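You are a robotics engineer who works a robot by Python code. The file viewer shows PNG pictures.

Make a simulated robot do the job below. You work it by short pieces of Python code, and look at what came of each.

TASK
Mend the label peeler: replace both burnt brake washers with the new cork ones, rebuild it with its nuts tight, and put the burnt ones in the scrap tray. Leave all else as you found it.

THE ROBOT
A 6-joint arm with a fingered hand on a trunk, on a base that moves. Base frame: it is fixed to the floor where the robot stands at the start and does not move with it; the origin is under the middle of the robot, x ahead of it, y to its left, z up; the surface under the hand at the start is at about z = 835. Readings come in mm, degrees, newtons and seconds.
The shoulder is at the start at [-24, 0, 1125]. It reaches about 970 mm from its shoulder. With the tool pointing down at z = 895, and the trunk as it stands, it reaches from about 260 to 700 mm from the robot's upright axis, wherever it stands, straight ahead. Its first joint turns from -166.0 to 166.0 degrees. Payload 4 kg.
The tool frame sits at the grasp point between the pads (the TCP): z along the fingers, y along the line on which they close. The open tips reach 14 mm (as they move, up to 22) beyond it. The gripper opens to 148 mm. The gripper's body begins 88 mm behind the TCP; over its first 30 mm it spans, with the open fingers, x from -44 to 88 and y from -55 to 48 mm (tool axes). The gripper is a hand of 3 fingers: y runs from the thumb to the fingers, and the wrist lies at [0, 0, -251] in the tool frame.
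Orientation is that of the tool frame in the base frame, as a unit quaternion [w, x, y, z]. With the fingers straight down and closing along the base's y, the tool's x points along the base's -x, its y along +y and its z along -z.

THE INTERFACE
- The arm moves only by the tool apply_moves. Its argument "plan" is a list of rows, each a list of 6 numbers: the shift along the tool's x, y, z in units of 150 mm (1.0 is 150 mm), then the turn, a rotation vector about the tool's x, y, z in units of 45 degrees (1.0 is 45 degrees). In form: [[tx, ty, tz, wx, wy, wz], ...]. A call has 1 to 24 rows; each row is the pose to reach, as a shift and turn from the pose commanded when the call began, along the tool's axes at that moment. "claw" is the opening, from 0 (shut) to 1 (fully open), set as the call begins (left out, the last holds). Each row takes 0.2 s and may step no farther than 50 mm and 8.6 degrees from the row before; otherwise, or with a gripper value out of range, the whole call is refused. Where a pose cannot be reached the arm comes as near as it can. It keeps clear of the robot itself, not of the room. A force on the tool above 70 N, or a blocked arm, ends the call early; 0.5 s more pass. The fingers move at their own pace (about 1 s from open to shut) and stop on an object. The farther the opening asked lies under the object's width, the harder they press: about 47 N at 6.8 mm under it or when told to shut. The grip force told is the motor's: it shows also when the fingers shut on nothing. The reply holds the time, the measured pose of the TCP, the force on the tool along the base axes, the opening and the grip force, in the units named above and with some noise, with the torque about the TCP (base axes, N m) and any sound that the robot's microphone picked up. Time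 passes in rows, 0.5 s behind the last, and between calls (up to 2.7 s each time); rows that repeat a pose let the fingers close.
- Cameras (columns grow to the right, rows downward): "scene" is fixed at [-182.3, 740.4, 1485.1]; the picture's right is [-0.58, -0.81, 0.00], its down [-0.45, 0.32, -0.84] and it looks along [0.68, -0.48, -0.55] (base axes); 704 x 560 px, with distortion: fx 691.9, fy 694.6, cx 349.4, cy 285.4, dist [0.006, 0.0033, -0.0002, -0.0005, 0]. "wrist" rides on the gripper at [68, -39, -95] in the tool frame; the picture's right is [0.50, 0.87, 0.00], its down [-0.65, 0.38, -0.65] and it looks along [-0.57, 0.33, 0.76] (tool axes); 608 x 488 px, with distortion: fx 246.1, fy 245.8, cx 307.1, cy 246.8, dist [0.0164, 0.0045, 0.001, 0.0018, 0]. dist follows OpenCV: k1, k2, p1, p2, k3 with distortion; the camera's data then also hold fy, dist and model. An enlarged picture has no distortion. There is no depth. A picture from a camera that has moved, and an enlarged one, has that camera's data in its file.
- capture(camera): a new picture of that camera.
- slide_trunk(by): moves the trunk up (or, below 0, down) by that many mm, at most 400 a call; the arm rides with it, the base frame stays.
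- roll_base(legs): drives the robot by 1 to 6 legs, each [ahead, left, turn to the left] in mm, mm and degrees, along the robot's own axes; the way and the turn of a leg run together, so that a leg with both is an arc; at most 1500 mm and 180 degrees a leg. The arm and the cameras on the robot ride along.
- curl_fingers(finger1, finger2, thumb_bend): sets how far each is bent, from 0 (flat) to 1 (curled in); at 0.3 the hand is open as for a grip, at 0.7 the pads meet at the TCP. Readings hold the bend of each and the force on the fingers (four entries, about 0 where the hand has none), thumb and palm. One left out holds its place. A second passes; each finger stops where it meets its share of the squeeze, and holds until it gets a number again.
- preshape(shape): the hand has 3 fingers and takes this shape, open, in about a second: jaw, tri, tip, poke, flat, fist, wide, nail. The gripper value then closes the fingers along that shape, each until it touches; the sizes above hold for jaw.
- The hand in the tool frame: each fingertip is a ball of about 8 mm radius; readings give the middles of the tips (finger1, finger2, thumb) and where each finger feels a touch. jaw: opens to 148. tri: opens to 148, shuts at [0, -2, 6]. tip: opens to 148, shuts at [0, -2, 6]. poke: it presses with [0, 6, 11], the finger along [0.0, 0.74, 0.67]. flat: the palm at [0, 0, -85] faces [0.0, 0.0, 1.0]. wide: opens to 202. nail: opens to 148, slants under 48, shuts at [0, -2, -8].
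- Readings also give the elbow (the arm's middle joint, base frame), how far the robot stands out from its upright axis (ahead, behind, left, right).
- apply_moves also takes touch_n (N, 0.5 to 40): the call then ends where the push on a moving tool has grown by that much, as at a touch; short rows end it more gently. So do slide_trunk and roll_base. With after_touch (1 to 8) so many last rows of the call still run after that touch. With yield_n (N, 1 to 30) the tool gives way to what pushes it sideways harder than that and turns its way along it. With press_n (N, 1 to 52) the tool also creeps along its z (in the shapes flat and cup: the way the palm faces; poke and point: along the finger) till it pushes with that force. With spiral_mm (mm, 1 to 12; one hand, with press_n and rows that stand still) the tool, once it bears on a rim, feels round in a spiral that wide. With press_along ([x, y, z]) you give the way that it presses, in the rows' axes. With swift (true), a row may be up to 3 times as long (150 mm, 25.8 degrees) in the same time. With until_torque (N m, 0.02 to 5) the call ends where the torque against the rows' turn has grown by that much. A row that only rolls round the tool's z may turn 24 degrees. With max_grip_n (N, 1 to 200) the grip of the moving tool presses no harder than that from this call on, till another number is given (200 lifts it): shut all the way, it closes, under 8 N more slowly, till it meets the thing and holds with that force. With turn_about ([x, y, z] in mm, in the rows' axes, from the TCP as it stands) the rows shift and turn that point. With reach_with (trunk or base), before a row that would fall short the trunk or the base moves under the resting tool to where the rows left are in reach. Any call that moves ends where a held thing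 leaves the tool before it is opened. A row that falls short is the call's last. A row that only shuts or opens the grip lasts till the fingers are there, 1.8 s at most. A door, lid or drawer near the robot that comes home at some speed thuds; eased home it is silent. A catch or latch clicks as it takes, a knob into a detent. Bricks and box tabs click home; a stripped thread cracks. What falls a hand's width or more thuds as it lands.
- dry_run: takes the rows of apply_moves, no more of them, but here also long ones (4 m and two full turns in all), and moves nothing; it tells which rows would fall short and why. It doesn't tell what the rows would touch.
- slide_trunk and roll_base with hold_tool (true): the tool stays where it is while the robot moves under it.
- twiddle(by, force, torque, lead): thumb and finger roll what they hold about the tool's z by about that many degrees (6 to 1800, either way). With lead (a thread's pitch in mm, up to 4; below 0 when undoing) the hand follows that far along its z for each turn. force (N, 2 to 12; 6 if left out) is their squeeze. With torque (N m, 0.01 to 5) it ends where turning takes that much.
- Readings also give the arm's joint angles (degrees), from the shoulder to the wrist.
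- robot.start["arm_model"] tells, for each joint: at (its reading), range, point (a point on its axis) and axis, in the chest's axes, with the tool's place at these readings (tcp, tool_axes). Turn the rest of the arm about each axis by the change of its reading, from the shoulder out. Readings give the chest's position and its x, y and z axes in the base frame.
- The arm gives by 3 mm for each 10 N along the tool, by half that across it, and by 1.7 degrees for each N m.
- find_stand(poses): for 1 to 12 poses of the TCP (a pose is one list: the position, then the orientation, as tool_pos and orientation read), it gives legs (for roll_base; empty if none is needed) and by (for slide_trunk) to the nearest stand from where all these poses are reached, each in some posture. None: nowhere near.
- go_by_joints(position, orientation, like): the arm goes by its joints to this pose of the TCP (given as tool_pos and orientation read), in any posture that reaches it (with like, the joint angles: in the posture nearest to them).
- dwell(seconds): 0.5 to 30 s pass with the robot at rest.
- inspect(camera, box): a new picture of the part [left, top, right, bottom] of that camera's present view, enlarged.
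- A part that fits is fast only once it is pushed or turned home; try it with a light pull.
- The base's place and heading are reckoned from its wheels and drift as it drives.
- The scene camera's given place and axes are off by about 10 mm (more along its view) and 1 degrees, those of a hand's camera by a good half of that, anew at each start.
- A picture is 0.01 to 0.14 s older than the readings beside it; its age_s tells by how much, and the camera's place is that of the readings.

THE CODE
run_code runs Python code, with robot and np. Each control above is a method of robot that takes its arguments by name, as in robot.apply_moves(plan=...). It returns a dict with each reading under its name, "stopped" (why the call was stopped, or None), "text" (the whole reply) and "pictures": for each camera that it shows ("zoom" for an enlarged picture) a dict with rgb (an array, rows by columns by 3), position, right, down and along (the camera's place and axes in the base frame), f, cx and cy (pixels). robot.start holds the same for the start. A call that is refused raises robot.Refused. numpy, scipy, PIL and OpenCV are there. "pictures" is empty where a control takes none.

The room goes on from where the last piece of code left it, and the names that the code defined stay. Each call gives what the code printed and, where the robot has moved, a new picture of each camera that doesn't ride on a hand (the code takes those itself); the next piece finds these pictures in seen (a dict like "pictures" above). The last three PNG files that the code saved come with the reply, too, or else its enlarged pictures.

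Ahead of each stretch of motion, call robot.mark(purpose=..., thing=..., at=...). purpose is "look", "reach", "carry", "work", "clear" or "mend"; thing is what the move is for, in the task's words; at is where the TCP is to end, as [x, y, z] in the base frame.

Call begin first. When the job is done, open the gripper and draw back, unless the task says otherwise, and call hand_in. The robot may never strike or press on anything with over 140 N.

Request:
begin()

```text
The code runs in /workdir/runs/start0.
clock: 0.0
tool_pos: [474.9, 155.0, 1166.6]
orientation: [0.0, 0.0, 1.0, 0.0]
contact_force: [0.0, -0.7, -0.3]
torque: [0.01, 0.01, -0.01]
finger_gap: 147.7
finger_force: 0.0
shape: jaw
bend: [0.3, 0.3, 0.3]
finger forces: [0.0, 0.1, 0.1, 0.0, 0.0, 0.1]
fingertips: [[71.2, 41.2, 6.4], [-70.3, 41.4, 6.5], [0.2, -81.8, 5.8]]
joint angles: [-18.8, 15.0, 0.0, 80.6, -2.5, 77.1, -70.8]
elbow: [148.4, 44.0, 1459.1]
trunk travel left (down, up): [-275.0, 42.0]
robot x, y, heading: [-0.4, -1.4, 0.1]
stands out: [557.0, 278.0, 331.0, 260.0]
chest position: [-55.3, 0.2, 1129.4]
chest axes: [[0.9912, 0.0, -0.1322], [0.0, 1.0, 0.0], [0.1322, 0.0, 0.9912]]
at 0 s; pictures: scene
```

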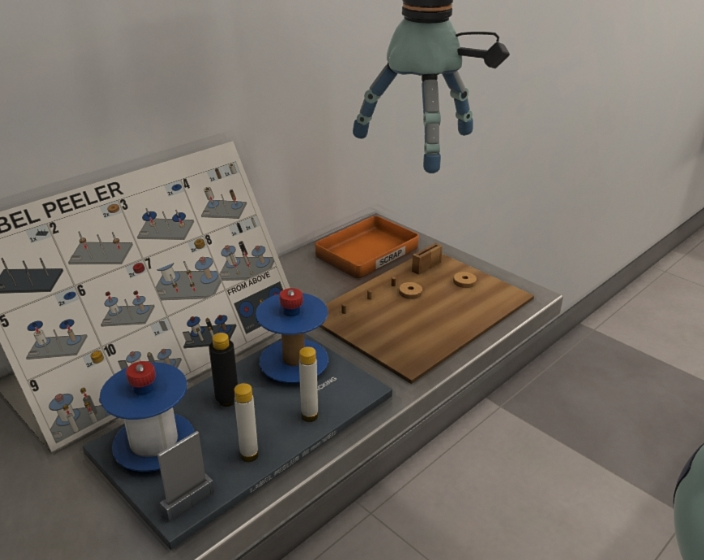

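```python
from PIL import Image
import cv2
print(robot.start.keys())
print(robot.start['text'])
print(robot.start['arm_model'])
def save(p,name):
    Image.fromarray(p['rgb']).save(name)
r=robot.inspect(camera='scene',box=[0,130,300,450]); print(r['text']); print(r['pictures'].keys())
save(r['pictures']['zoom'],'a.png')
r=robot.capture(camera='wrist'); save(r['pictures']['wrist'],'b.png')
print({k:v for k,v in r['pictures']['wrist'].items() if k!='rgb'})
```

```text
dict_keys(['stopped', 'text', 'clock', 'tool_pos', 'orientation', 'contact_force', 'torque', 'finger_gap', 'finger_force', 'shape', 'bend', 'finger forces', 'fingertips', 'joint angles', 'elbow', 'trunk travel left (down, up)', 'robot x, y, heading', 'stands out', 'chest position', 'chest axes', 'pictures', 'arm_model'])
clock: 0.0
tool_pos: [474.9, 155.0, 1166.6]
orientation: [0.0, 0.0, 1.0, 0.0]
contact_force: [0.0, -0.7, -0.3]
torque: [0.01, 0.01, -0.01]
finger_gap: 147.7
finger_force: 0.0
shape: jaw
bend: [0.3, 0.3, 0.3]
finger forces: [0.0, 0.1, 0.1, 0.0, 0.0, 0.1]
fingertips: [[71.2, 41.2, 6.4], [-70.3, 41.4, 6.5], [0.2, -81.8, 5.8]]
joint angles: [-18.8, 15.0, 0.0, 80.6, -2.5, 77.1, -70.8]
elbow: [148.4, 44.0, 1459.1]
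trunk travel left (down, up): [-275.0, 42.0]
robot x, y, heading: [-0.4, -1.4, 0.1]
stands out: [557.0, 278.0, 331.0, 260.0]
chest position: [-55.3, 0.2, 1129.4]
chest axes: [[0.9912, 0.0, -0.1322], [0.0, 1.0, 0.0], [0.1322, 0.0, 0.9912]]
{'at': [-18.75, 15.02, 0.0, 80.62, -2.51, 77.13, -70.84], 'range': [[-164.0, 164.0], [-84.0, 118.0], [0.0, 0.0], [2.0, 147.0], [-164.0, 164.0], [-115.0, 115.0], [-172.0, 172.0]], 'point': [[30.0, 0.0, -167.5], [30.0, 0.0, 0.0], [57.6, 9.4, 108.5], [156.6, 43.0, 351.8], [264.4, 79.6, 378.7], [485.8, 154.8, 355.6], [495.1, 154.8, 286.3]], 'axis': [[0.0, 0.0, -1.0], [-0.3215, 0.9469, 0.0], [0.0, 0.0, 0.0], [-0.3215, 0.9469, 0.0], [0.9423, 0.32, -0.0983], [-0.3253, 0.9446, -0.0436], [0.1329, 0.0001, -0.9911]], 'slides': [False, False, False, False, False, False, False], 'tcp': [519.1, 154.8, 107.2], 'tool_axes': [[-0.9911, 0.0, -0.1329], [0.0, 1.0, 0.0001], [0.1329, 0.0001, -0.9911]]}
1.77 times; it has an f, cx and cy of its own
dict_keys(['zoom'])
{'position': array([ 407.1,  116.7, 1262.4]), 'right': array([-5.003e-01,  8.658e-01, -5.000e-04]), 'down': array([0.6543, 0.3785, 0.6546]), 'along': array([ 0.567 ,  0.3273, -0.7559]), 'f': 246.1, 'cx': 307.1, 'cy': 246.8, 'fy': 245.8, 'dist': array([0.0164, 0.0045, 0.001 , 0.0018, 0.    ]), 'model': 'radial', 'age_s': 0.12}
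at 0 s; pictures: a.png, b.png
```

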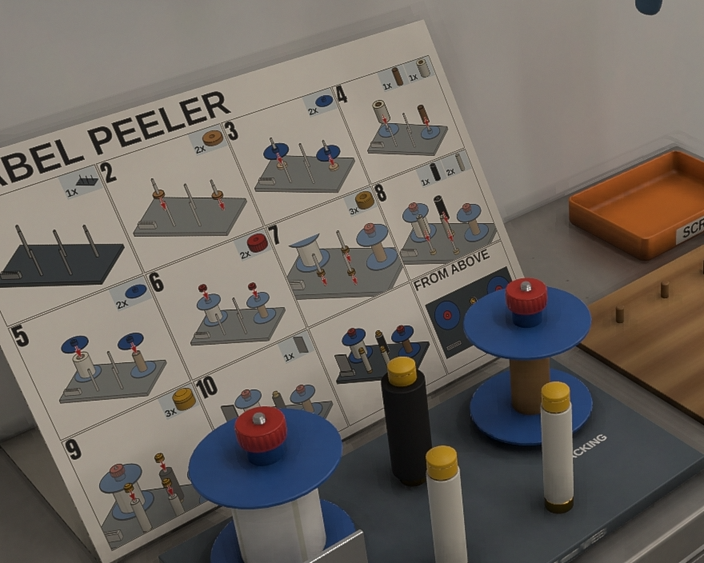

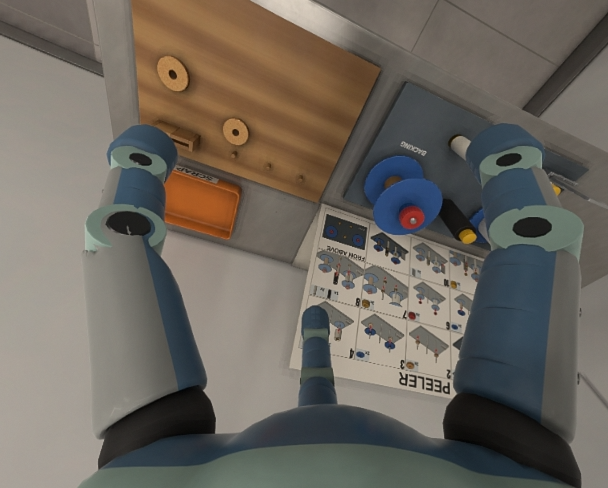

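```python
def zoom(cam,box,name):
    r=robot.inspect(camera=cam,box=box); p=r['pictures']['zoom']; save(p,name); return p
zoom('scene',[40,185,160,285],'a.png')
zoom('scene',[130,150,250,250],'b.png')
zoom('scene',[10,270,130,370],'c.png')
```

```text
at 0 s; pictures: a.png, b.png, c.png
```

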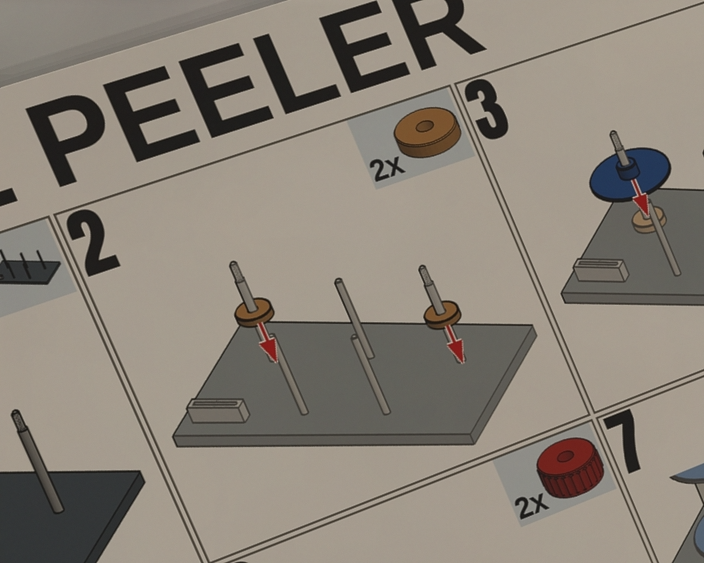

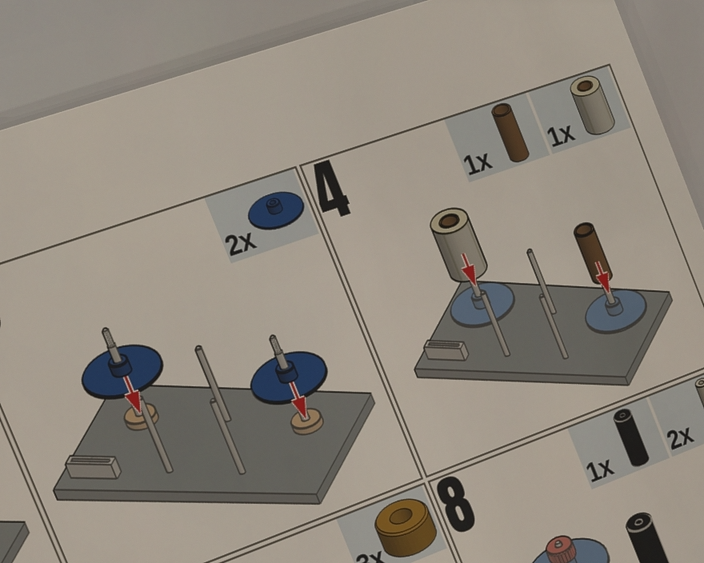

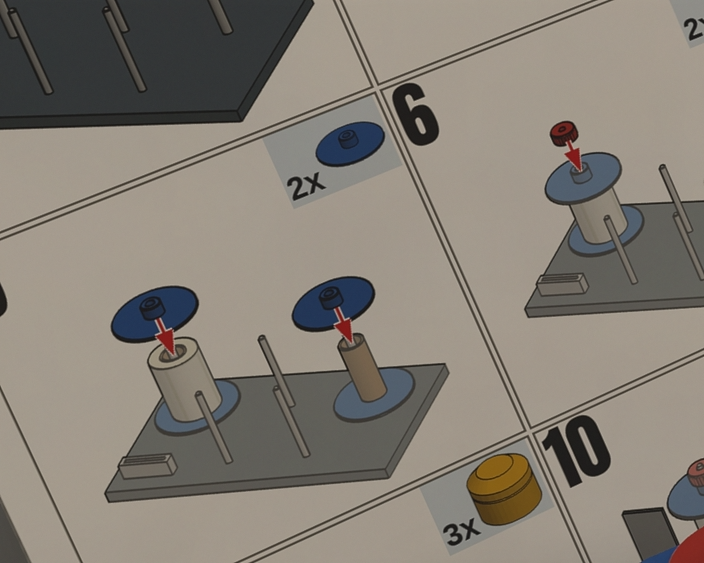

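```python
zoom('scene',[90,230,210,330],'a.png')
zoom('scene',[80,350,220,490],'b.png')
zoom('scene',[230,275,350,395],'c.png')
```

```text
at 0 s; pictures: a.png, b.png, c.png
```

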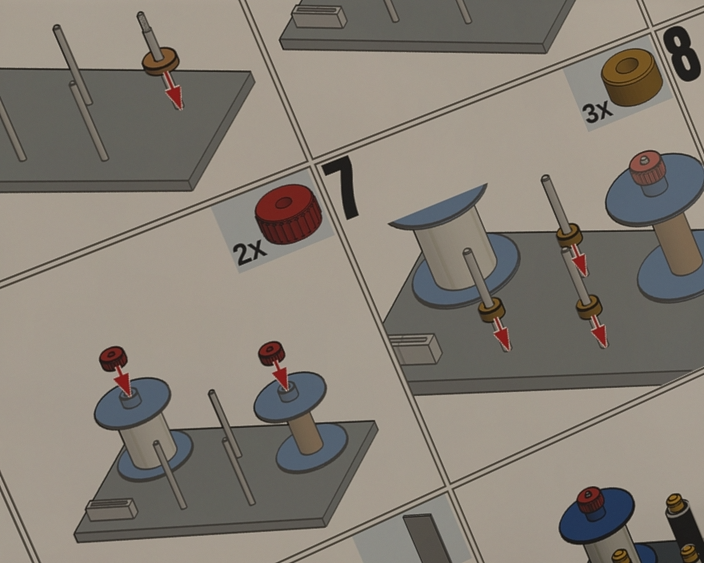

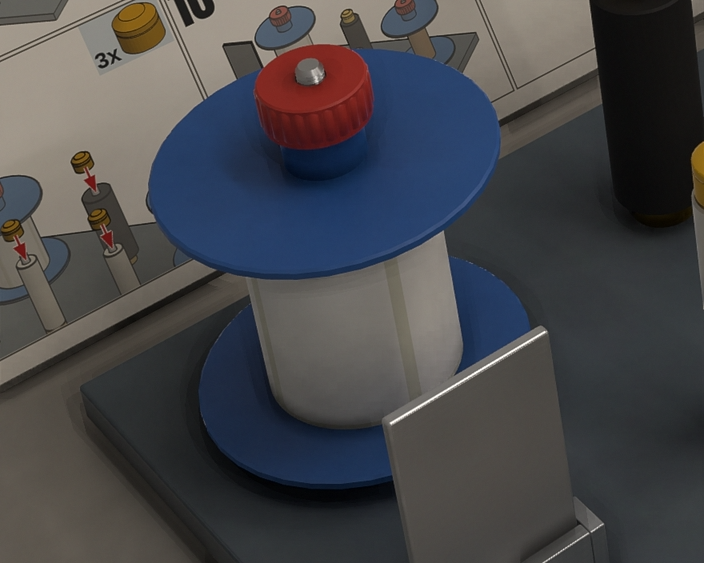

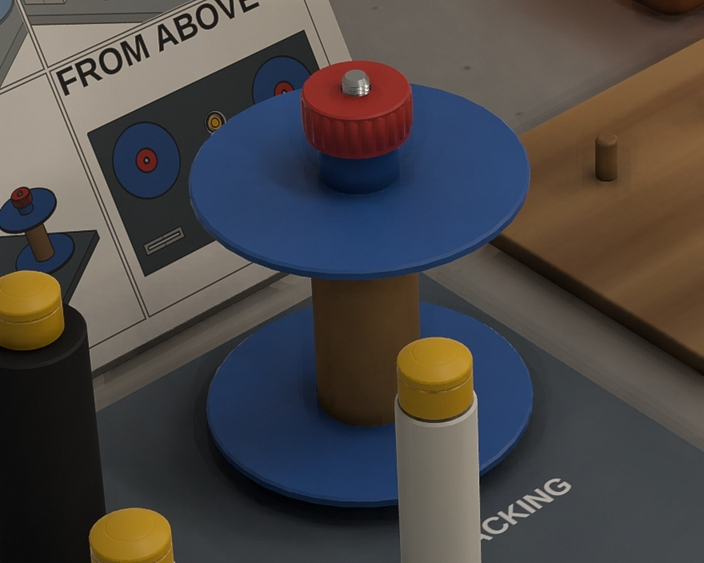

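```python
zoom('scene',[310,200,540,385],'a.png')
zoom('scene',[170,230,300,360],'b.png')
zoom('scene',[375,235,485,320],'c.png')
```

```text
at 0 s; pictures: a.png, b.png, c.png
```

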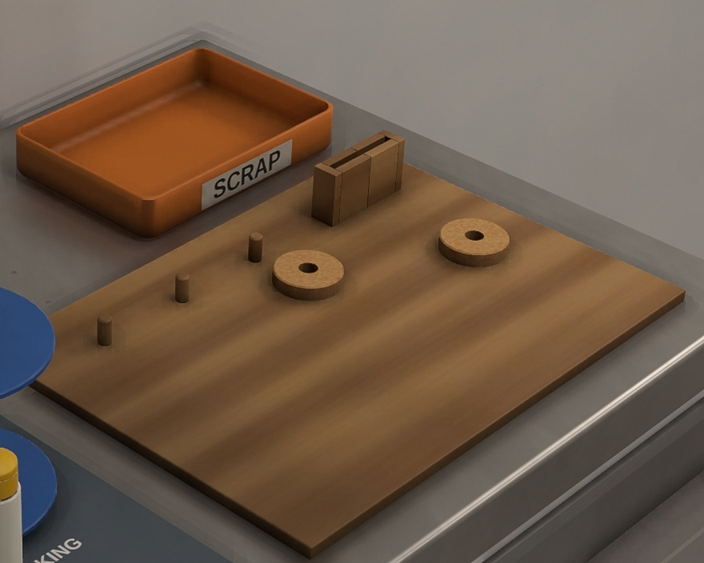

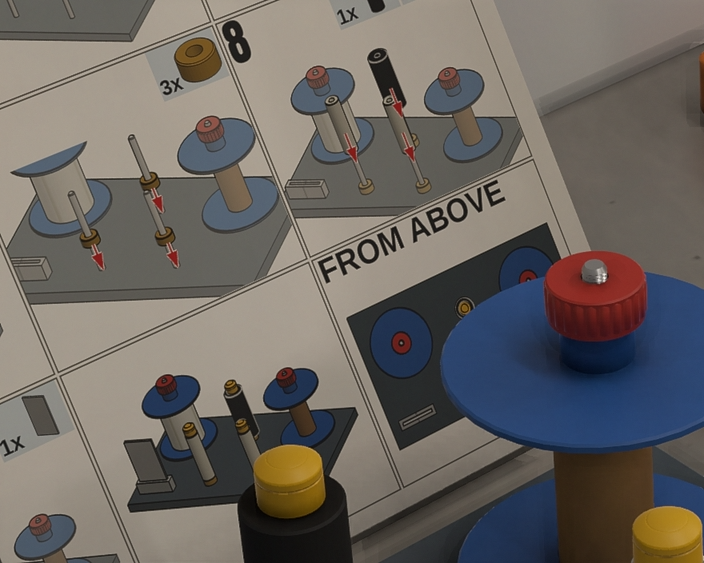

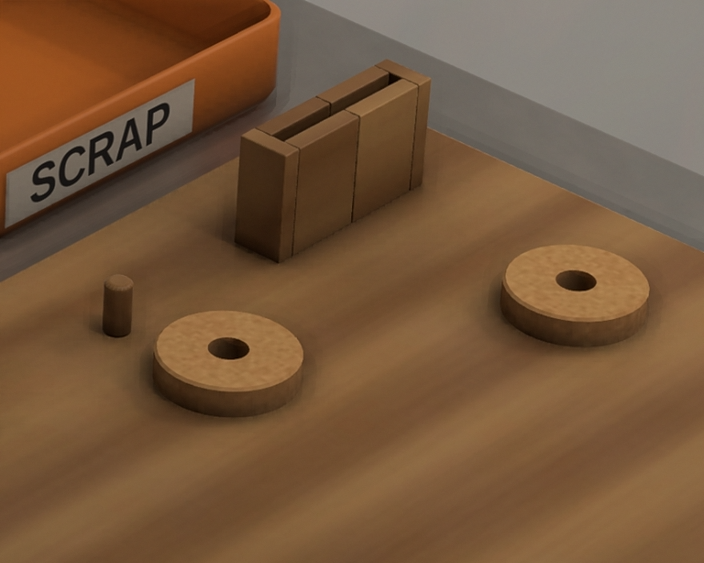

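```python
from scipy.spatial.transform import Rotation as Rot
def ray(p,u,v):
    f=p['f']; fy=p.get('fy',f)
    if 'dist' in p and p['dist'] is not None:
        K=np.array([[f,0,p['cx']],[0,fy,p['cy']],[0,0,1.]])
        x,y=cv2.undistortPoints(np.array([[[u,v]]],float),K,np.array(p['dist'],float))[0,0]
    else:
        x=(u-p['cx'])/f; y=(v-p['cy'])/fy
    d=np.array(p['right'])*x+np.array(p['down'])*y+np.array(p['along'])
    return np.array(p['position'],float),d/np.linalg.norm(d)
def onz(p,u,v,z):
    o,d=ray(p,u,v); return o+d*(z-o[2])/d[2]
def tri(rs):
    A=np.zeros((3,3));b=np.zeros(3)
    for o,d in rs:
        M=np.eye(3)-np.outer(d,d);A+=M;b+=M@o
    X=np.linalg.solve(A,b)
    return X,[round(float(np.linalg.norm(np.cross(X-o,d))),2) for o,d in rs]
def proj(p,X):
    X=np.atleast_2d(X)-np.array(p['position'])
    x=X@np.array(p['right']);y=X@np.array(p['down']);z=X@np.array(p['along'])
    x=x/z;y=y/z
    if 'dist' in p and p['dist'] is not None:
        k1,k2,p1,p2,k3=p['dist'];r2=x*x+y*y;c=1+k1*r2+k2*r2**2+k3*r2**3
        x,y=x*c+2*p1*x*y+p2*(r2+2*x*x),y*c+p1*(r2+2*y*y)+2*p2*x*y
    return np.stack([p['f']*x+p['cx'],p.get('fy',p['f'])*y+p['cy']],1)
np.set_printoptions(precision=2,suppress=True,linewidth=150)
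W0=robot.capture(camera='wrist')['pictures']['wrist']; S0=robot.capture(camera='scene')['pictures']['scene']
print({k:v for k,v in S0.items() if k!='rgb'})
w1=zoom('wrist',[340,120,500,260],'a.png')
w2=zoom('wrist',[120,30,340,230],'b.png')
w3=zoom('wrist',[300,190,470,400],'c.png')
print({k:v for k,v in w1.items() if k!='rgb'}, w1['rgb'].shape)
```

```text
{'position': array([-182.3,  740.4, 1485.1]), 'right': array([-0.58, -0.81,  0.  ]), 'down': array([-0.45,  0.32, -0.84]), 'along': array([ 0.68, -0.48, -0.55]), 'f': 691.9, 'cx': 349.4, 'cy': 285.4, 'fy': 694.6, 'dist': array([ 0.01,  0.  , -0.  , -0.  ,  0.  ]), 'model': 'radial', 'age_s': 0.114}
{'position': array([ 407.1,  116.7, 1262.4]), 'right': array([-0.5 ,  0.87, -0.  ]), 'down': array([0.65, 0.38, 0.65]), 'along': array([ 0.57,  0.33, -0.76]), 'f': 856.8, 'cx': -83.5, 'cy': 440.3, 'age_s': 0.12} (486, 608, 3)
at 0 s; pictures: a.png, b.png, c.png
```

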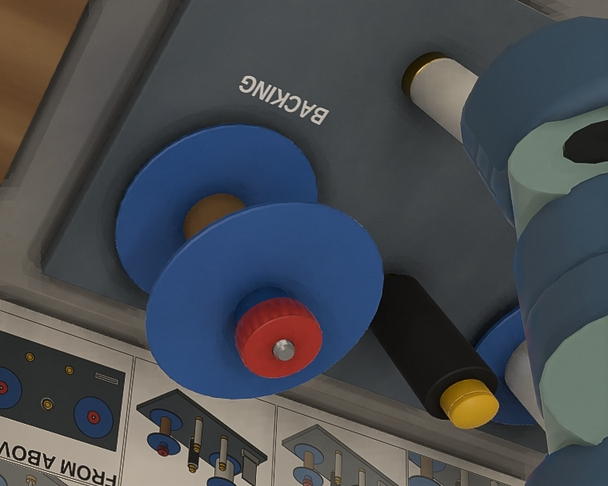

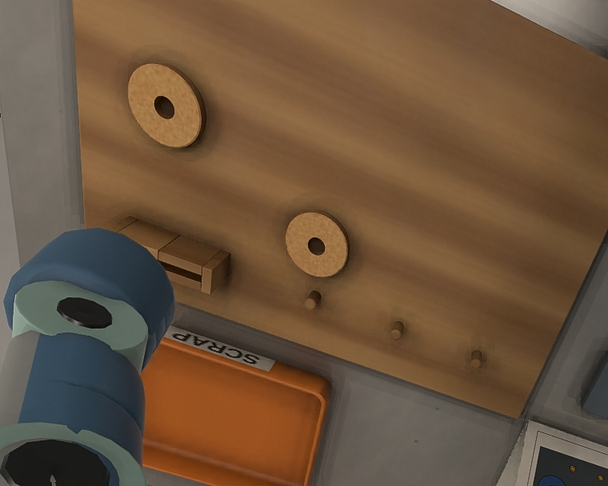

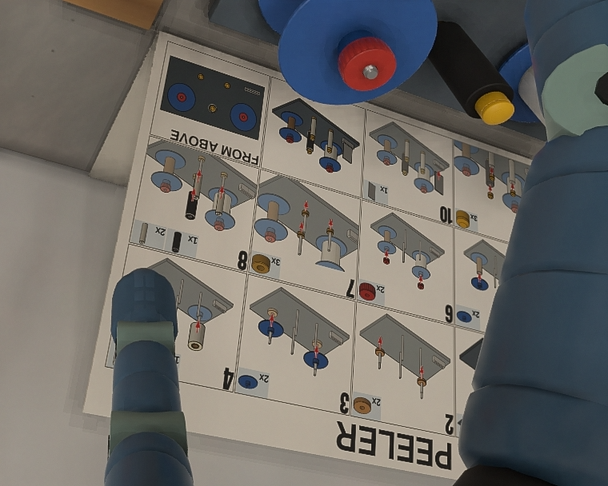

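```python
sB=zoom('scene',[230,275,350,395],'t.png'); sA=zoom('scene',[80,350,220,490],'t.png'); sW=zoom('scene',[375,235,485,320],'t.png'); sBd=zoom('scene',[310,200,540,385],'t.png')
import os; os.remove('t.png')
pairs={'spB':[(sB,356,77),(w1,284,350)],
'wash1':[(sW,228,348),(w2,317,246)],
'wash2':[(sW,576,280),(w2,164,107)],
'peg1':[(sBd,256,237),(w2,311,302)],
'peg2':[(sBd,182,277),(w2,396,333)],
'peg3':[(sBd,104,320),(w2,476,361)],
'blackcap':[(sB,27,290),(w1,474,409)],
'boardc':[(sBd,313,548),(W0,380,67)],
'basec':[(S0,391,393),(W0,407,82)],
}
for k,v in pairs.items():
    print(k,*tri([ray(*a) for a in v]))
```

```text
spB [506.31 352.05 963.06] [4.07, 4.07]
wash1 [574.05  74.36 823.52] [2.27, 2.27]
wash2 [547.37 -31.78 819.16] [0.58, 0.58]
peg1 [609.99  83.86 829.21] [2.45, 2.45]
peg2 [599.22 145.46 831.58] [2.78, 2.78]
peg3 [588.02 206.46 833.61] [2.9, 2.9]
blackcap [491.41 466.83 946.48] [4.49, 4.49]
boardc [387.21 225.2  822.33] [1.41, 1.41]
basec [380.91 270.22 826.03] [2.06, 2.06]
at 0 s; pictures: 019_zoom.png, 020_zoom.png, 021_zoom.png
```

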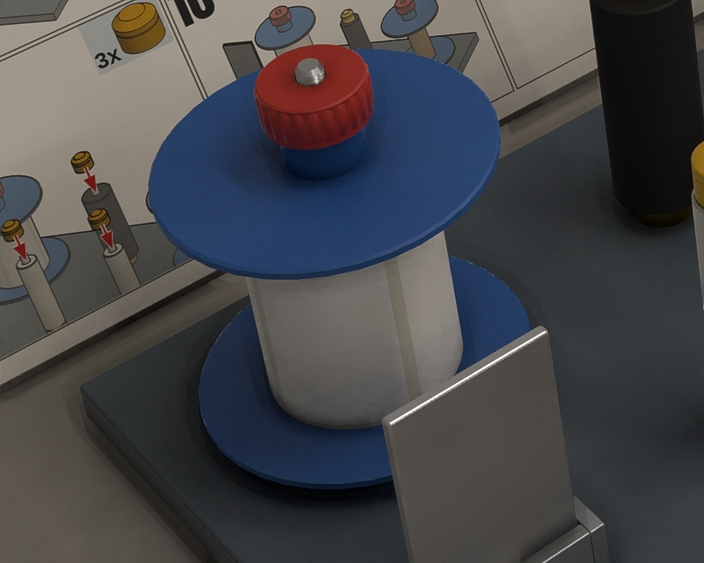

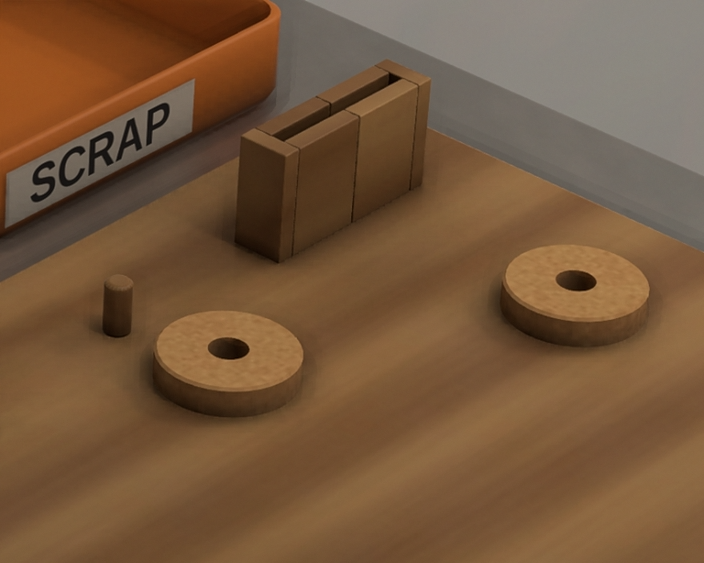

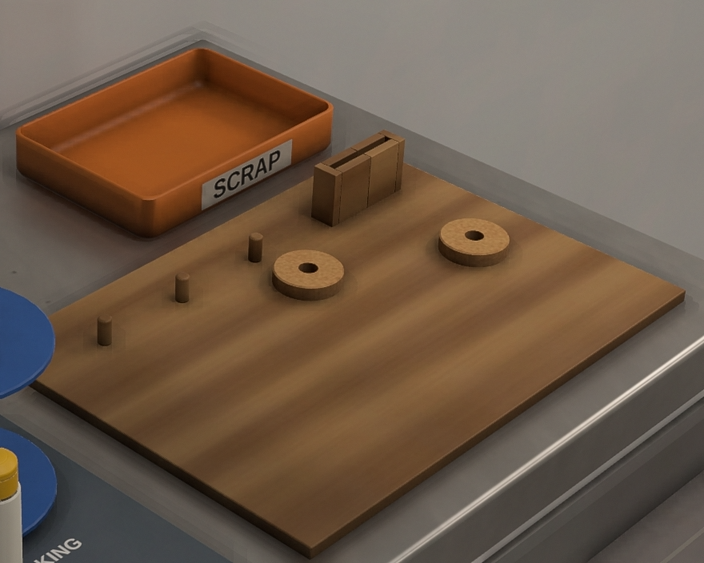

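```python
def Rq(q): return Rot.from_quat([q[1],q[2],q[3],q[0]]).as_matrix()
st=robot.start
R0=Rq(st['orientation']);P0=np.array(st['tool_pos'])
tips=np.array(st['fingertips'])@R0.T+P0
print(tips, proj(S0,tips), proj(W0,tips))
sH=zoom('scene',[340,60,490,180],'a.png')
print(proj(sH,tips))
im=sH['rgb'].copy()
for u,v in proj(sH,tips): cv2.circle(im,(int(round(u)),int(round(v))),3,(255,0,0),-1)
Image.fromarray(im).save('a.png')
im=cv2.resize(W0['rgb'],None,fx=2,fy=2,interpolation=cv2.INTER_CUBIC)
for u,v in proj(W0,tips): cv2.circle(im,(int(round(u*2)),int(round(v*2))),3,(255,0,0),-1)
Image.fromarray(im).save('b.png')
im=cv2.resize(S0['rgb'],None,fx=2,fy=2,interpolation=cv2.INTER_CUBIC)
Image.fromarray(im).save('c.png')
```

```text
[[ 403.7  196.2 1160.2]
 [ 545.2  196.4 1160.1]
 [ 474.7   73.2 1160.8]] [[434.6  150.74]
 [365.17 117.83]
 [468.   113.76]] [[481.17 150.97]
 [307.09 319.42]
 [131.54 151.7 ]]
[[444.02 424.9 ]
 [118.11 271.14]
 [600.73 252.22]]
at 0 s; pictures: a.png, b.png, c.png
```

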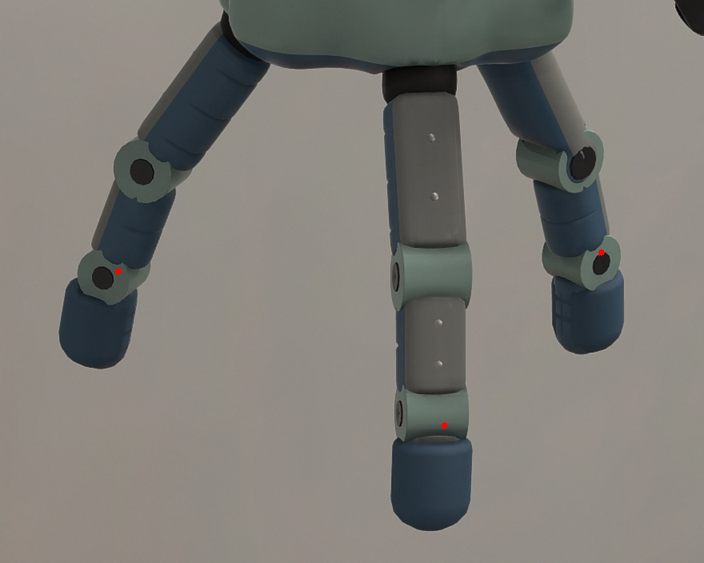

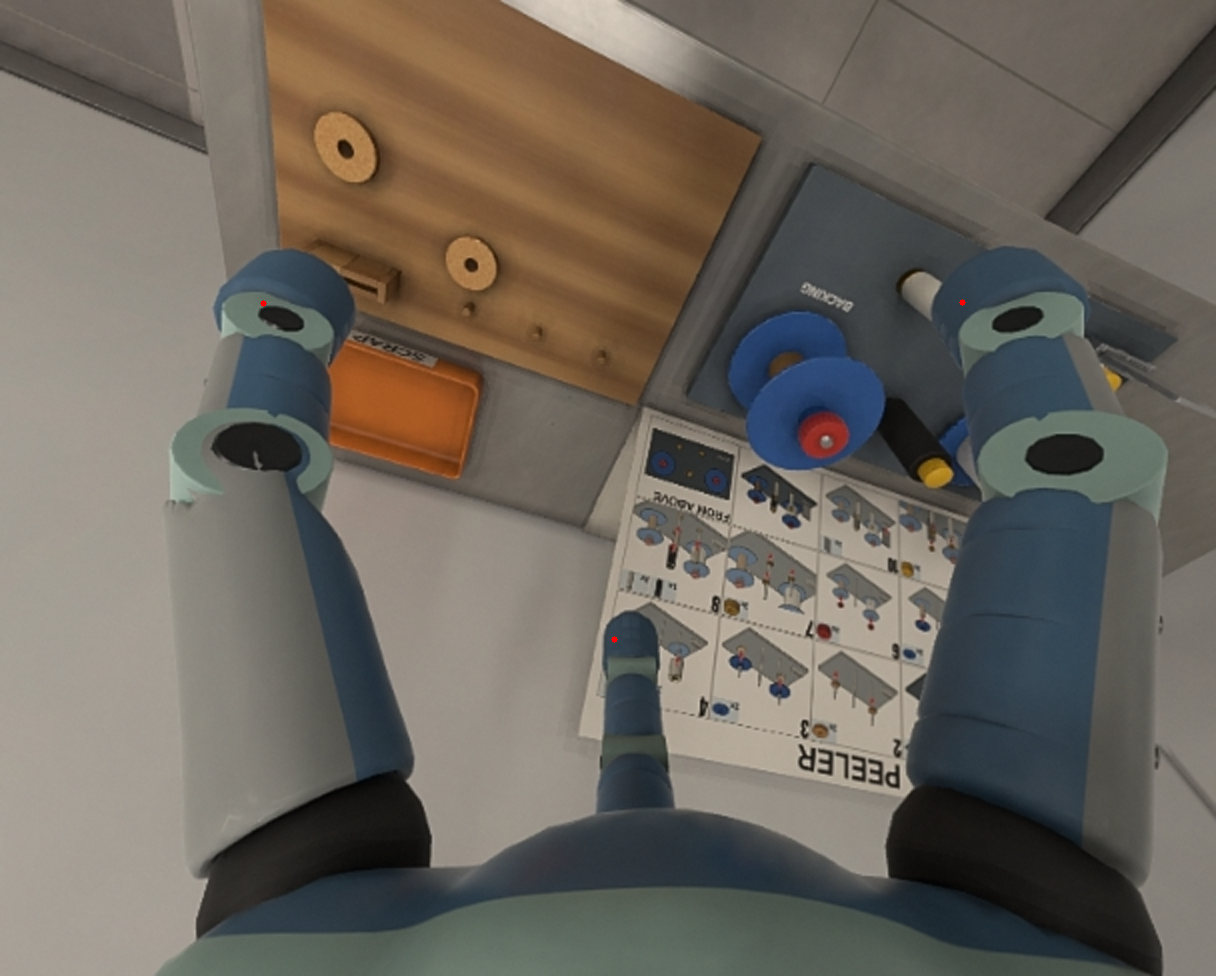

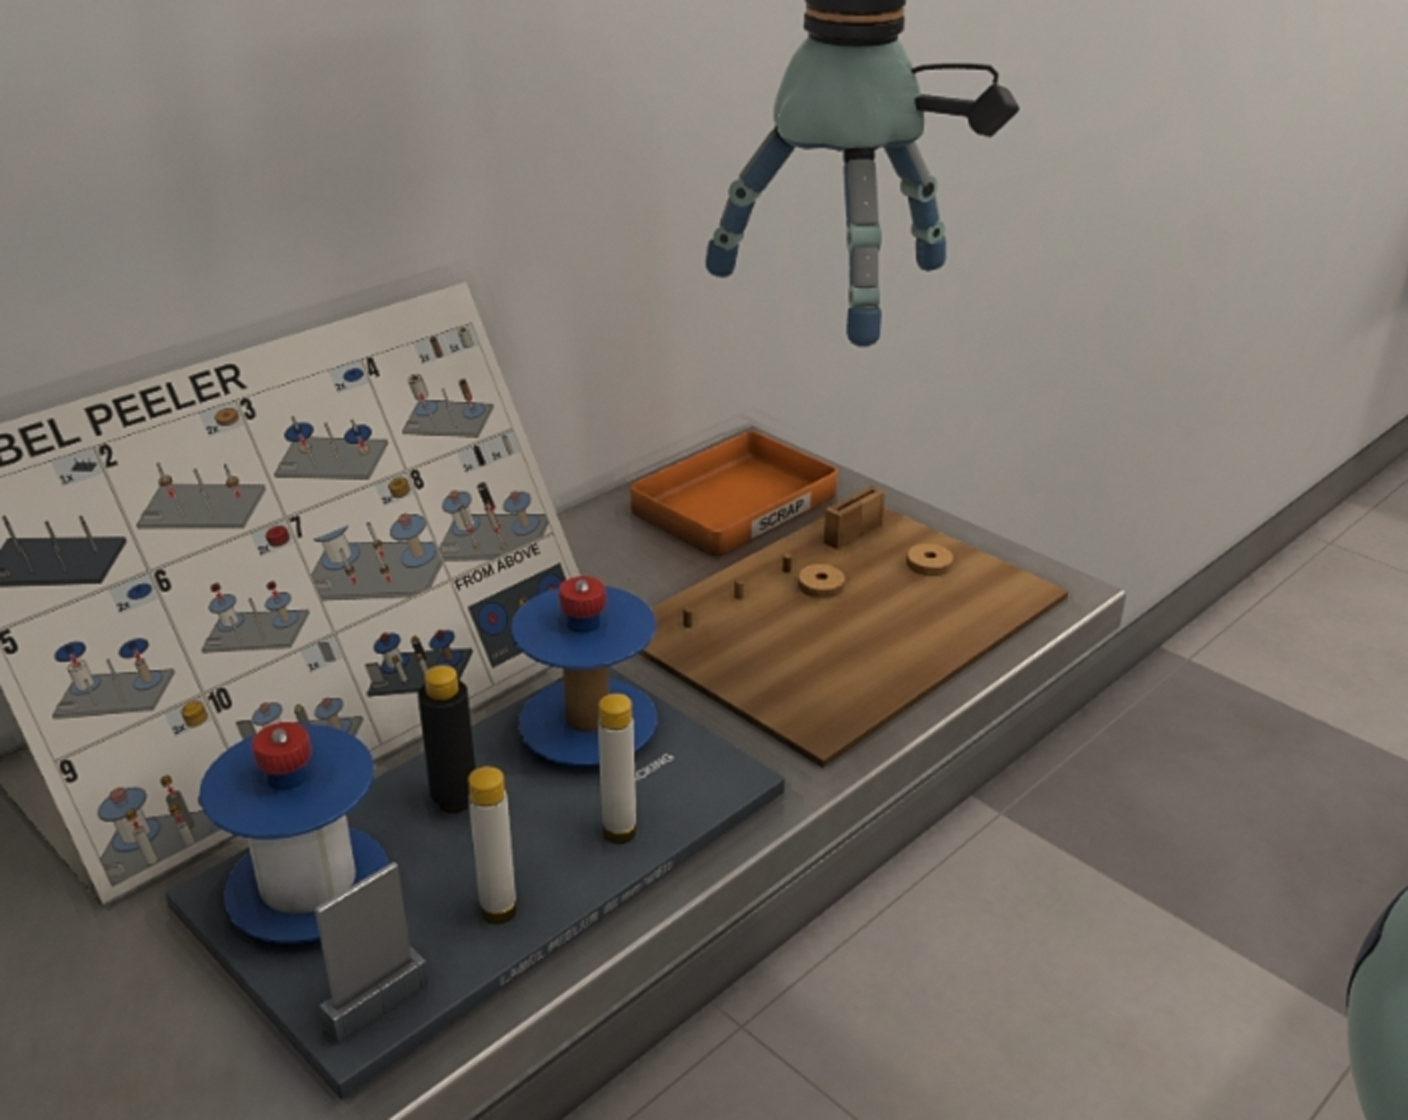

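```python
sS=zoom('scene',[150,135,300,255],'a.png')
wS=zoom('wrist',[280,290,430,410],'b.png')
sP=zoom('scene',[70,370,310,560],'c.png')
```

```text
at 0 s; pictures: a.png, b.png, c.png
```

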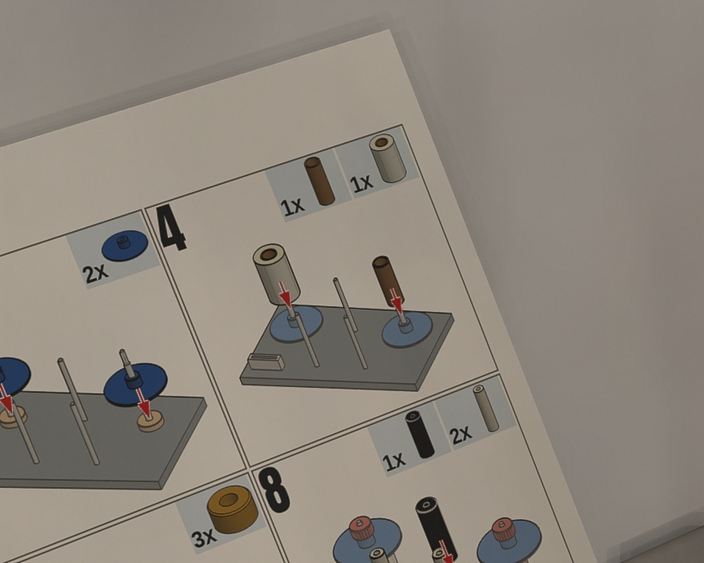

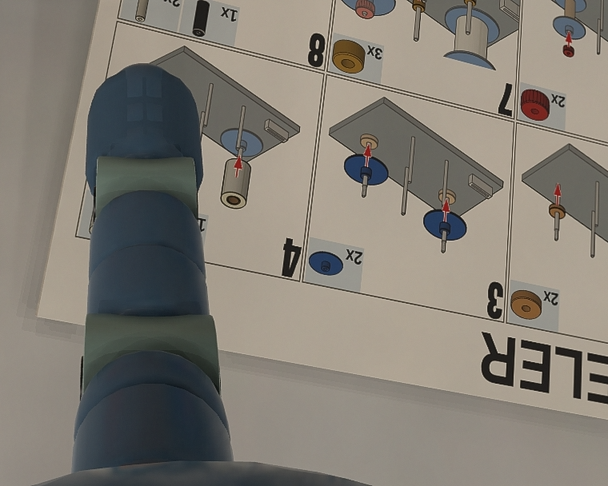

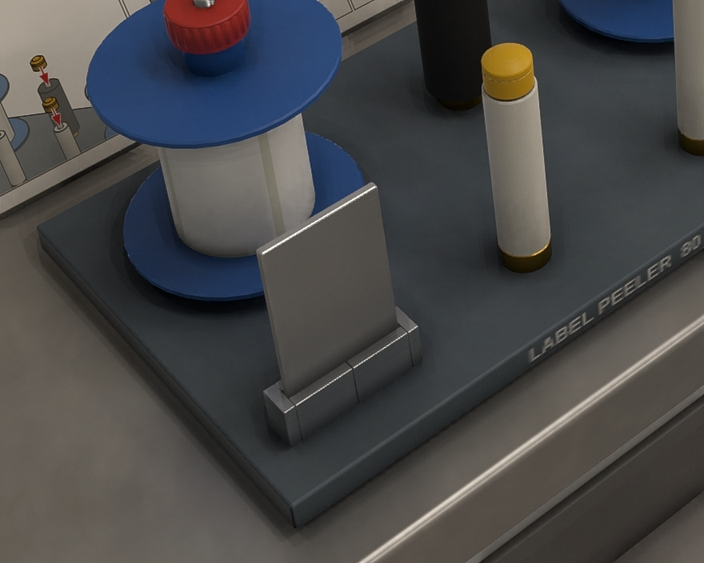

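```python
sC=zoom('scene',[345,325,445,405],'a.png')
wC=zoom('wrist',[340,45,440,125],'b.png')
wT=zoom('wrist',[190,160,360,296],'c.png')
```

```text
at 0 s; pictures: a.png, b.png, c.png
```

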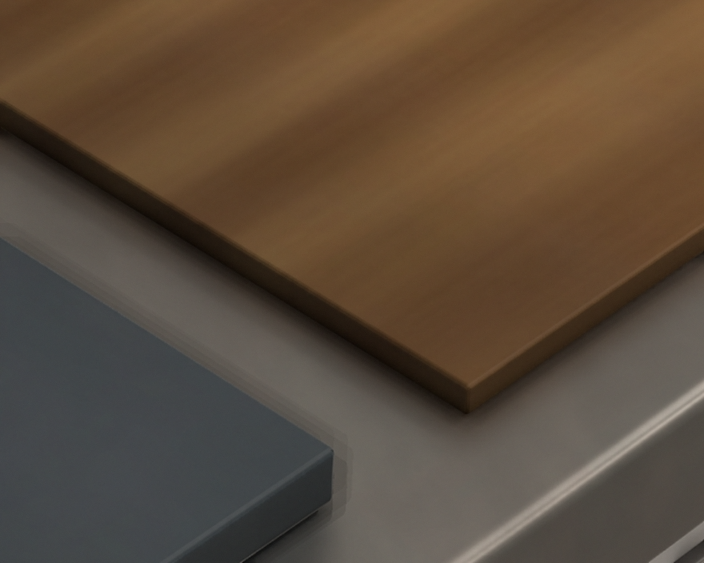

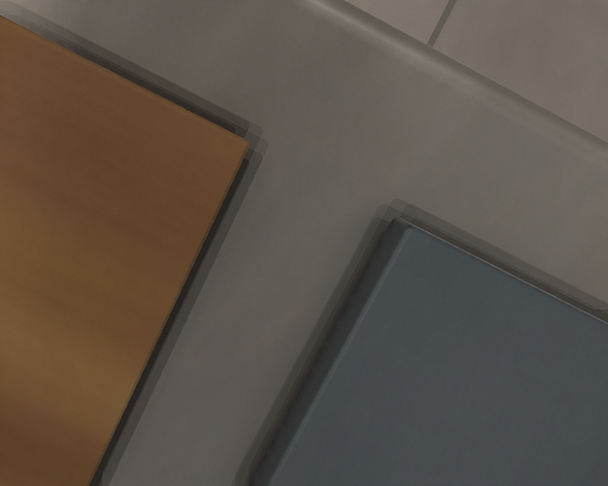

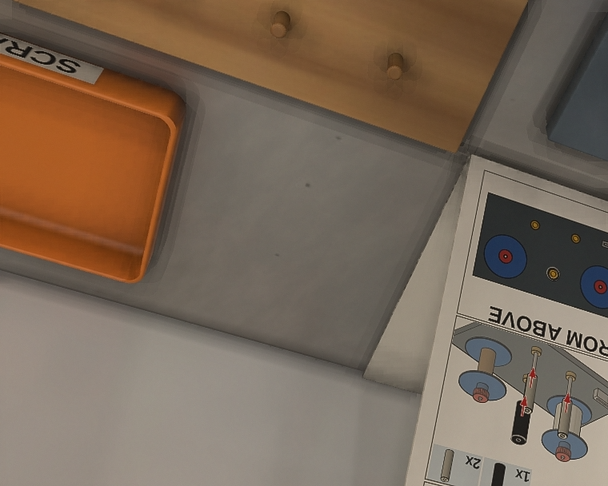

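```python
from scipy.optimize import least_squares
def camof(p):
    return 'scene' if np.linalg.norm(np.array(p['position'])-np.array(S0['position']))<1 else 'wrist'
CAL={'scene':np.zeros(6),'wrist':np.zeros(6)}
def fix(p,cal=None):
    if p.get('fixed'): return p
    c=(cal or CAL)[camof(p)]
    M=np.stack([p['right'],p['down'],p['along']],1).astype(float)
    U,_,Vt=np.linalg.svd(M);M=U@Vt
    M2=M@Rot.from_rotvec(np.radians(c[:3])).as_matrix()
    q=dict(p);q['position']=np.array(p['position'])+M@c[3:]+p.get('dpos',0);q['right'],q['down'],q['along']=M2.T;q['fixed']=True
    return q
OBS={'spB':[(sB,356,76),(w1,284,350)],
'wash1':[(sW,228,348),(w2,317,246)],
'wash2':[(sW,576,280),(w2,164,107)],
'peg1':[(sBd,256,237),(w2,311,302)],
'peg2':[(sBd,182,277),(w2,396,333),(wT,279,28)],
'peg3':[(sBd,104,320),(w2,476,361),(wT,395,71)],
'boardc':[(sC,469,388),(wC,248,144)],
'basec':[(sC,332,450),(wC,409,225)],
'sheetc':[(sS,390,29),(wS,38,317)],
'sh1':[(sS,402,124),(wS,75,236)],
'sh2':[(sS,144,208),(wS,303,281)],
'sh3':[(sS,249,467),(wS,326,73)],
'sh4':[(sS,499,372),(wS,117,21)],
'sh5':[(sS,268,254),(wS,233,200)],
}
KNOWN=[(sH,431,497,tips[0],4),(sH,95,338,tips[1],4),(sH,587,323,tips[2],4),(wS,145,118,tips[1],5)]
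PTS={}
def BA(extra=None,verbose=True):
    names=list(OBS)
    x0=np.concatenate([CAL['scene'],CAL['wrist']]+[PTS[n] if n in PTS else tri([ray(fix(o[0]),o[1],o[2]) for o in OBS[n]])[0] for n in names])
    def res(x,det=False):
        cal={'scene':x[:6],'wrist':x[6:12]};P={n:x[12+3*i:15+3*i] for i,n in enumerate(names)}
        r=[x[:3]/0.8,x[3:6]/np.array([8,8,14]),x[6:9]/0.5,x[9:12]/4];cache={};D={}
        def F(p):
            if id(p) not in cache: cache[id(p)]=fix(p,cal)
            return cache[id(p)]
        for n in names:
            for o in OBS[n]:
                p=F(o[0]);dist=np.dot(P[n]-p['position'],p['along'])
                e=(proj(p,P[n])[0]-o[1:3]);s=np.hypot(o[3] if len(o)>3 else 1.2,p['f']/dist*0.3)
                r.append(e/s);D.setdefault(n,[]).append(np.round(e*dist/p['f'],1))
        for k in KNOWN:
            p=F(k[0]);e=proj(p,k[3])[0]-k[1:3];r.append(e/k[4]);D.setdefault('known',[]).append(np.round(e*np.dot(k[3]-p['position'],p['along'])/p['f'],1))
        if extra: r.append(np.array(extra(P)))
        return D if det else np.concatenate(r)
    s=least_squares(res,x0,loss='soft_l1',f_scale=2)
    CAL['scene']=s.x[:6];CAL['wrist']=s.x[6:12]
    C=np.linalg.inv(s.jac.T@s.jac);sd=np.sqrt(np.diag(C))
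    D=res(s.x,True)
    for i,n in enumerate(names):
        PTS[n]=s.x[12+3*i:15+3*i]
        if verbose: print(n,PTS[n],'sd',sd[12+3*i:15+3*i],[list(map(float,e)) for e in D[n]])
    print('known',[list(map(float,e)) for e in D['known']]);print(CAL,sd[:12],s.cost)
def ex(P): return [(P['wash1'][2]-P['wash2'][2])/.3,(P['peg1'][2]-P['peg3'][2])/.3,(P['peg2'][2]-P['peg3'][2])/.3,(P['wash1'][2]-P['boardc'][2]-8)/1.5]
BA(ex)
```

```text
spB [507.33 336.98 980.5 ] sd [1.75 2.06 2.34] [[0.3, 0.2], [0.0, 0.6]]
wash1 [566.36  70.96 855.85] sd [2.81 2.31 3.69] [[-0.0, 0.1], [-0.2, -0.0]]
wash2 [538.4  -27.56 855.84] sd [2.82 3.15 3.7 ] [[-0.2, -0.1], [-0.1, -0.4]]
peg1 [600.49  80.08 861.27] sd [2.85 2.33 3.63] [[0.2, 0.4], [-0.1, 0.4]]
peg2 [591.58 138.1  861.25] sd [2.66 1.97 3.62] [[0.6, 0.3], [0.1, 0.4], [-0.0, 0.3]]
peg3 [582.71 196.26 861.25] sd [2.55 1.9  3.62] [[0.5, 0.1], [0.2, 1.2], [0.1, -0.1]]
boardc [391.92 215.53 847.27] sd [2.29 2.06 3.44] [[-0.3, -0.1], [-0.0, -0.3]]
basec [385.79 255.5  855.31] sd [2.31 2.13 3.36] [[0.1, 0.0], [0.0, 0.1]]
sheetc [ 758.24  280.19 1099.46] sd [3.15 1.9  2.07] [[-0.0, -0.0], [0.0, -0.0]]
sh1 [ 742.53  286.54 1073.2 ] sd [3.03 1.91 2.18] [[0.0, 0.1], [-0.0, 0.1]]
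sh2 [ 725.95  384.08 1074.47] sd [2.92 2.58 2.33] [[0.0, 0.0], [-0.0, 0.0]]
sh3 [ 683.85  377.83 1000.86] sd [2.73 2.53 2.69] [[-0.0, -0.0], [0.0, -0.0]]
sh4 [699.49 280.59 999.54] sd [2.8  1.89 2.59] [[-0.2, -0.3], [0.0, -0.5]]
sh5 [ 720.12  347.82 1051.71] sd [2.87 2.31 2.36] [[-0.0, -0.0], [0.0, -0.0]]
known [[-0.6, -0.1], [0.5, -0.3], [-0.2, -1.2], [-0.1, -0.7]]
{'scene': array([  0.71,   0.44,  -0.05,  -0.36, -10.92,  17.63]), 'wrist': array([ 0.18, -0.2 , -0.05, -5.64,  1.29, -2.5 ])} [0.27 0.29 0.31 4.72 4.07 8.49 0.35 0.36 0.32 1.42 1.57 1.46] 9.262577213615202
at 0 s; pictures: none, as the robot has not moved
```

```python
zb=PTS['basec'][2]; zt=PTS['spB'][2]; zbd=PTS['boardc'][2]
def oz(p,u,v,z): return onz(fix(p),u,v,z)
print('spA',oz(sA,310,66,zt))
print('base corners',oz(sP,294,507,zb),oz(sP,38,229,zb),PTS['basec'])
print('board',oz(sBd,313,548,zbd),oz(sBd,685,293,zbd),oz(wT,457,151,zbd),oz(sBd,410,165,zbd))
print('roller feet',oz(sP,525,255,zb),oz(S0,310,416,zb),oz(sP,458,92,zb))
def hgt(p,u,v,xy):
    o,d=ray(fix(p),u,v);t=np.dot(np.array(xy)-o[:2],d[:2])/np.dot(d[:2],d[:2]);return o+t*d
r1=oz(sP,525,255,zb);print('roller top',hgt(sP,507,58,r1[:2]))
print('plate foot',oz(sP,290,445,zb),oz(sP,422,357,zb))
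pf=oz(sP,285,420,zb);print('plate top',hgt(sP,259,251,pf[:2]),pf)
print('tray',[oz(sBd,u,v,zbd+22) for u,v in [(150,203),(17,132),(200,48),(334,106)]])
print('slot',oz(sW,279,262,zbd),oz(sW,423,188,zbd),oz(sW,236,242,zbd), hgt(sW,285,155,oz(sW,279,262,zbd)[:2]))
print('table edge',oz(S0,195,560,zbd-6),oz(S0,562,296,zbd-6))
print('sheet foot',oz(S0,52,451,zbd-6),oz(wT,470,154,zbd-6))
# reel B profile: centres of ellipses along axis
c=PTS['spB'][:2]
for n,(u,v) in dict(nuttop=(357,90),upfl=(360,177),lowfl=(370,398)).items(): print(n,hgt(sB,u,v,c))
f=fix(sB)
for n,w,z in [('nut',110,965),('hub',81,950),('upfl',340,945),('core',107,900),('lowfl',326,865),('thread',28,978)]:
    print(n,w*np.dot(np.r_[c,z]-f['position'],f['along'])/f['f'])
f=fix(sW)
for w in (149,41): print(w*np.dot(PTS['wash1']-f['position'],f['along'])/f['f'])
f=fix(sA);cA=oz(sA,310,66,zt)[:2]
for n,w,z in [('nut',118,965),('upfl',352,945),('roll',199,900)]:
    print(n,w*np.dot(np.r_[cA,z]-f['position'],f['along'])/f['f'])
```

```text
spA [473.83 560.19 980.5 ]
base corners [331.68 602.56 855.31] [523.39 633.9  855.31] [385.79 255.5  855.31]
board [391.21 214.53 847.27] [437.09 -90.22 847.27] [612.57 250.67 847.27] [628.74 -62.25 847.27]
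roller feet [391.55 474.4  855.31] [406.76 376.12 855.31] [497.47 450.78 855.31]
roller top [391.2  473.64 962.36]
plate foot [358.25 592.61 855.31] [367.56 533.43 855.31]
plate top [369.45 586.71 944.46] [370.18 589.47 855.31]
tray [array([654.32, 114.2 , 869.27]), array([766.44, 130.14, 869.27]), array([791.13, -26.7 , 869.27]), array([681.89, -45.92, 869.27])]
slot [601.89  22.2  847.27] [608.73 -37.04 847.27] [616.82  25.02 847.27] [602.14  22.47 881.25]
table edge [306.6  587.42 841.27] [ 415.86 -137.41  841.27]
sheet foot [554.61 665.29 841.27] [613.51 259.86 841.27]
nuttop [507.41 337.12 976.04]
upfl [507.58 337.42 945.98]
lowfl [507.69 337.61 864.66]
nut 31.45376711295191
hub 23.36185396518656
upfl 98.34255918074129
core 31.743332567663824
lowfl 98.5956864681431
thread 7.946362843058946
39.14860050798432
10.7724336968279
nut 33.731585159267944
upfl 101.97789008973976
roll 59.37567351819436
at 0 s; pictures: none, as the robot has not moved
```

```python
import time
def ori(az,tilt=0):
    # tool y points to azimuth az; the hand leans by tilt towards the thumb's side
    a=np.radians(az);y=np.array([np.cos(a),np.sin(a),0]);z=np.array([0,0,-1.]);x=np.cross(y,z)
    return np.stack([x,y,z],1)@Rot.from_rotvec([-np.radians(tilt),0,0]).as_matrix()
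def quat(R):
    q=Rot.from_matrix(R).as_quat();return [float(q[3]),float(q[0]),float(q[1]),float(q[2])]
print(ori(90,30))
poses=[[510,337,975]+quat(ori(60)),[510,337,1030]+quat(ori(60)),[510,325,875]+quat(ori(60,30)),
[474,560,975]+quat(ori(-60)),[474,560,1080]+quat(ori(-60)),[468,572,872]+quat(ori(-60,30)),
[705,70,880]+quat(ori(0,30)),[705,70,1000]+quat(ori(0,30)),[540,-30,860]+quat(ori(0)),[460,-10,865]+quat(ori(0)),[440,170,865]+quat(ori(0,30))]
print(robot.find_stand(poses=poses)['text'])
```

```text
[[-1.    0.    0.  ]
 [ 0.    0.87  0.5 ]
 [ 0.    0.5  -0.87]]
legs: [[75.0, 300.0, 0.0]]
by: 0.0
at 0 s; pictures: scene
```

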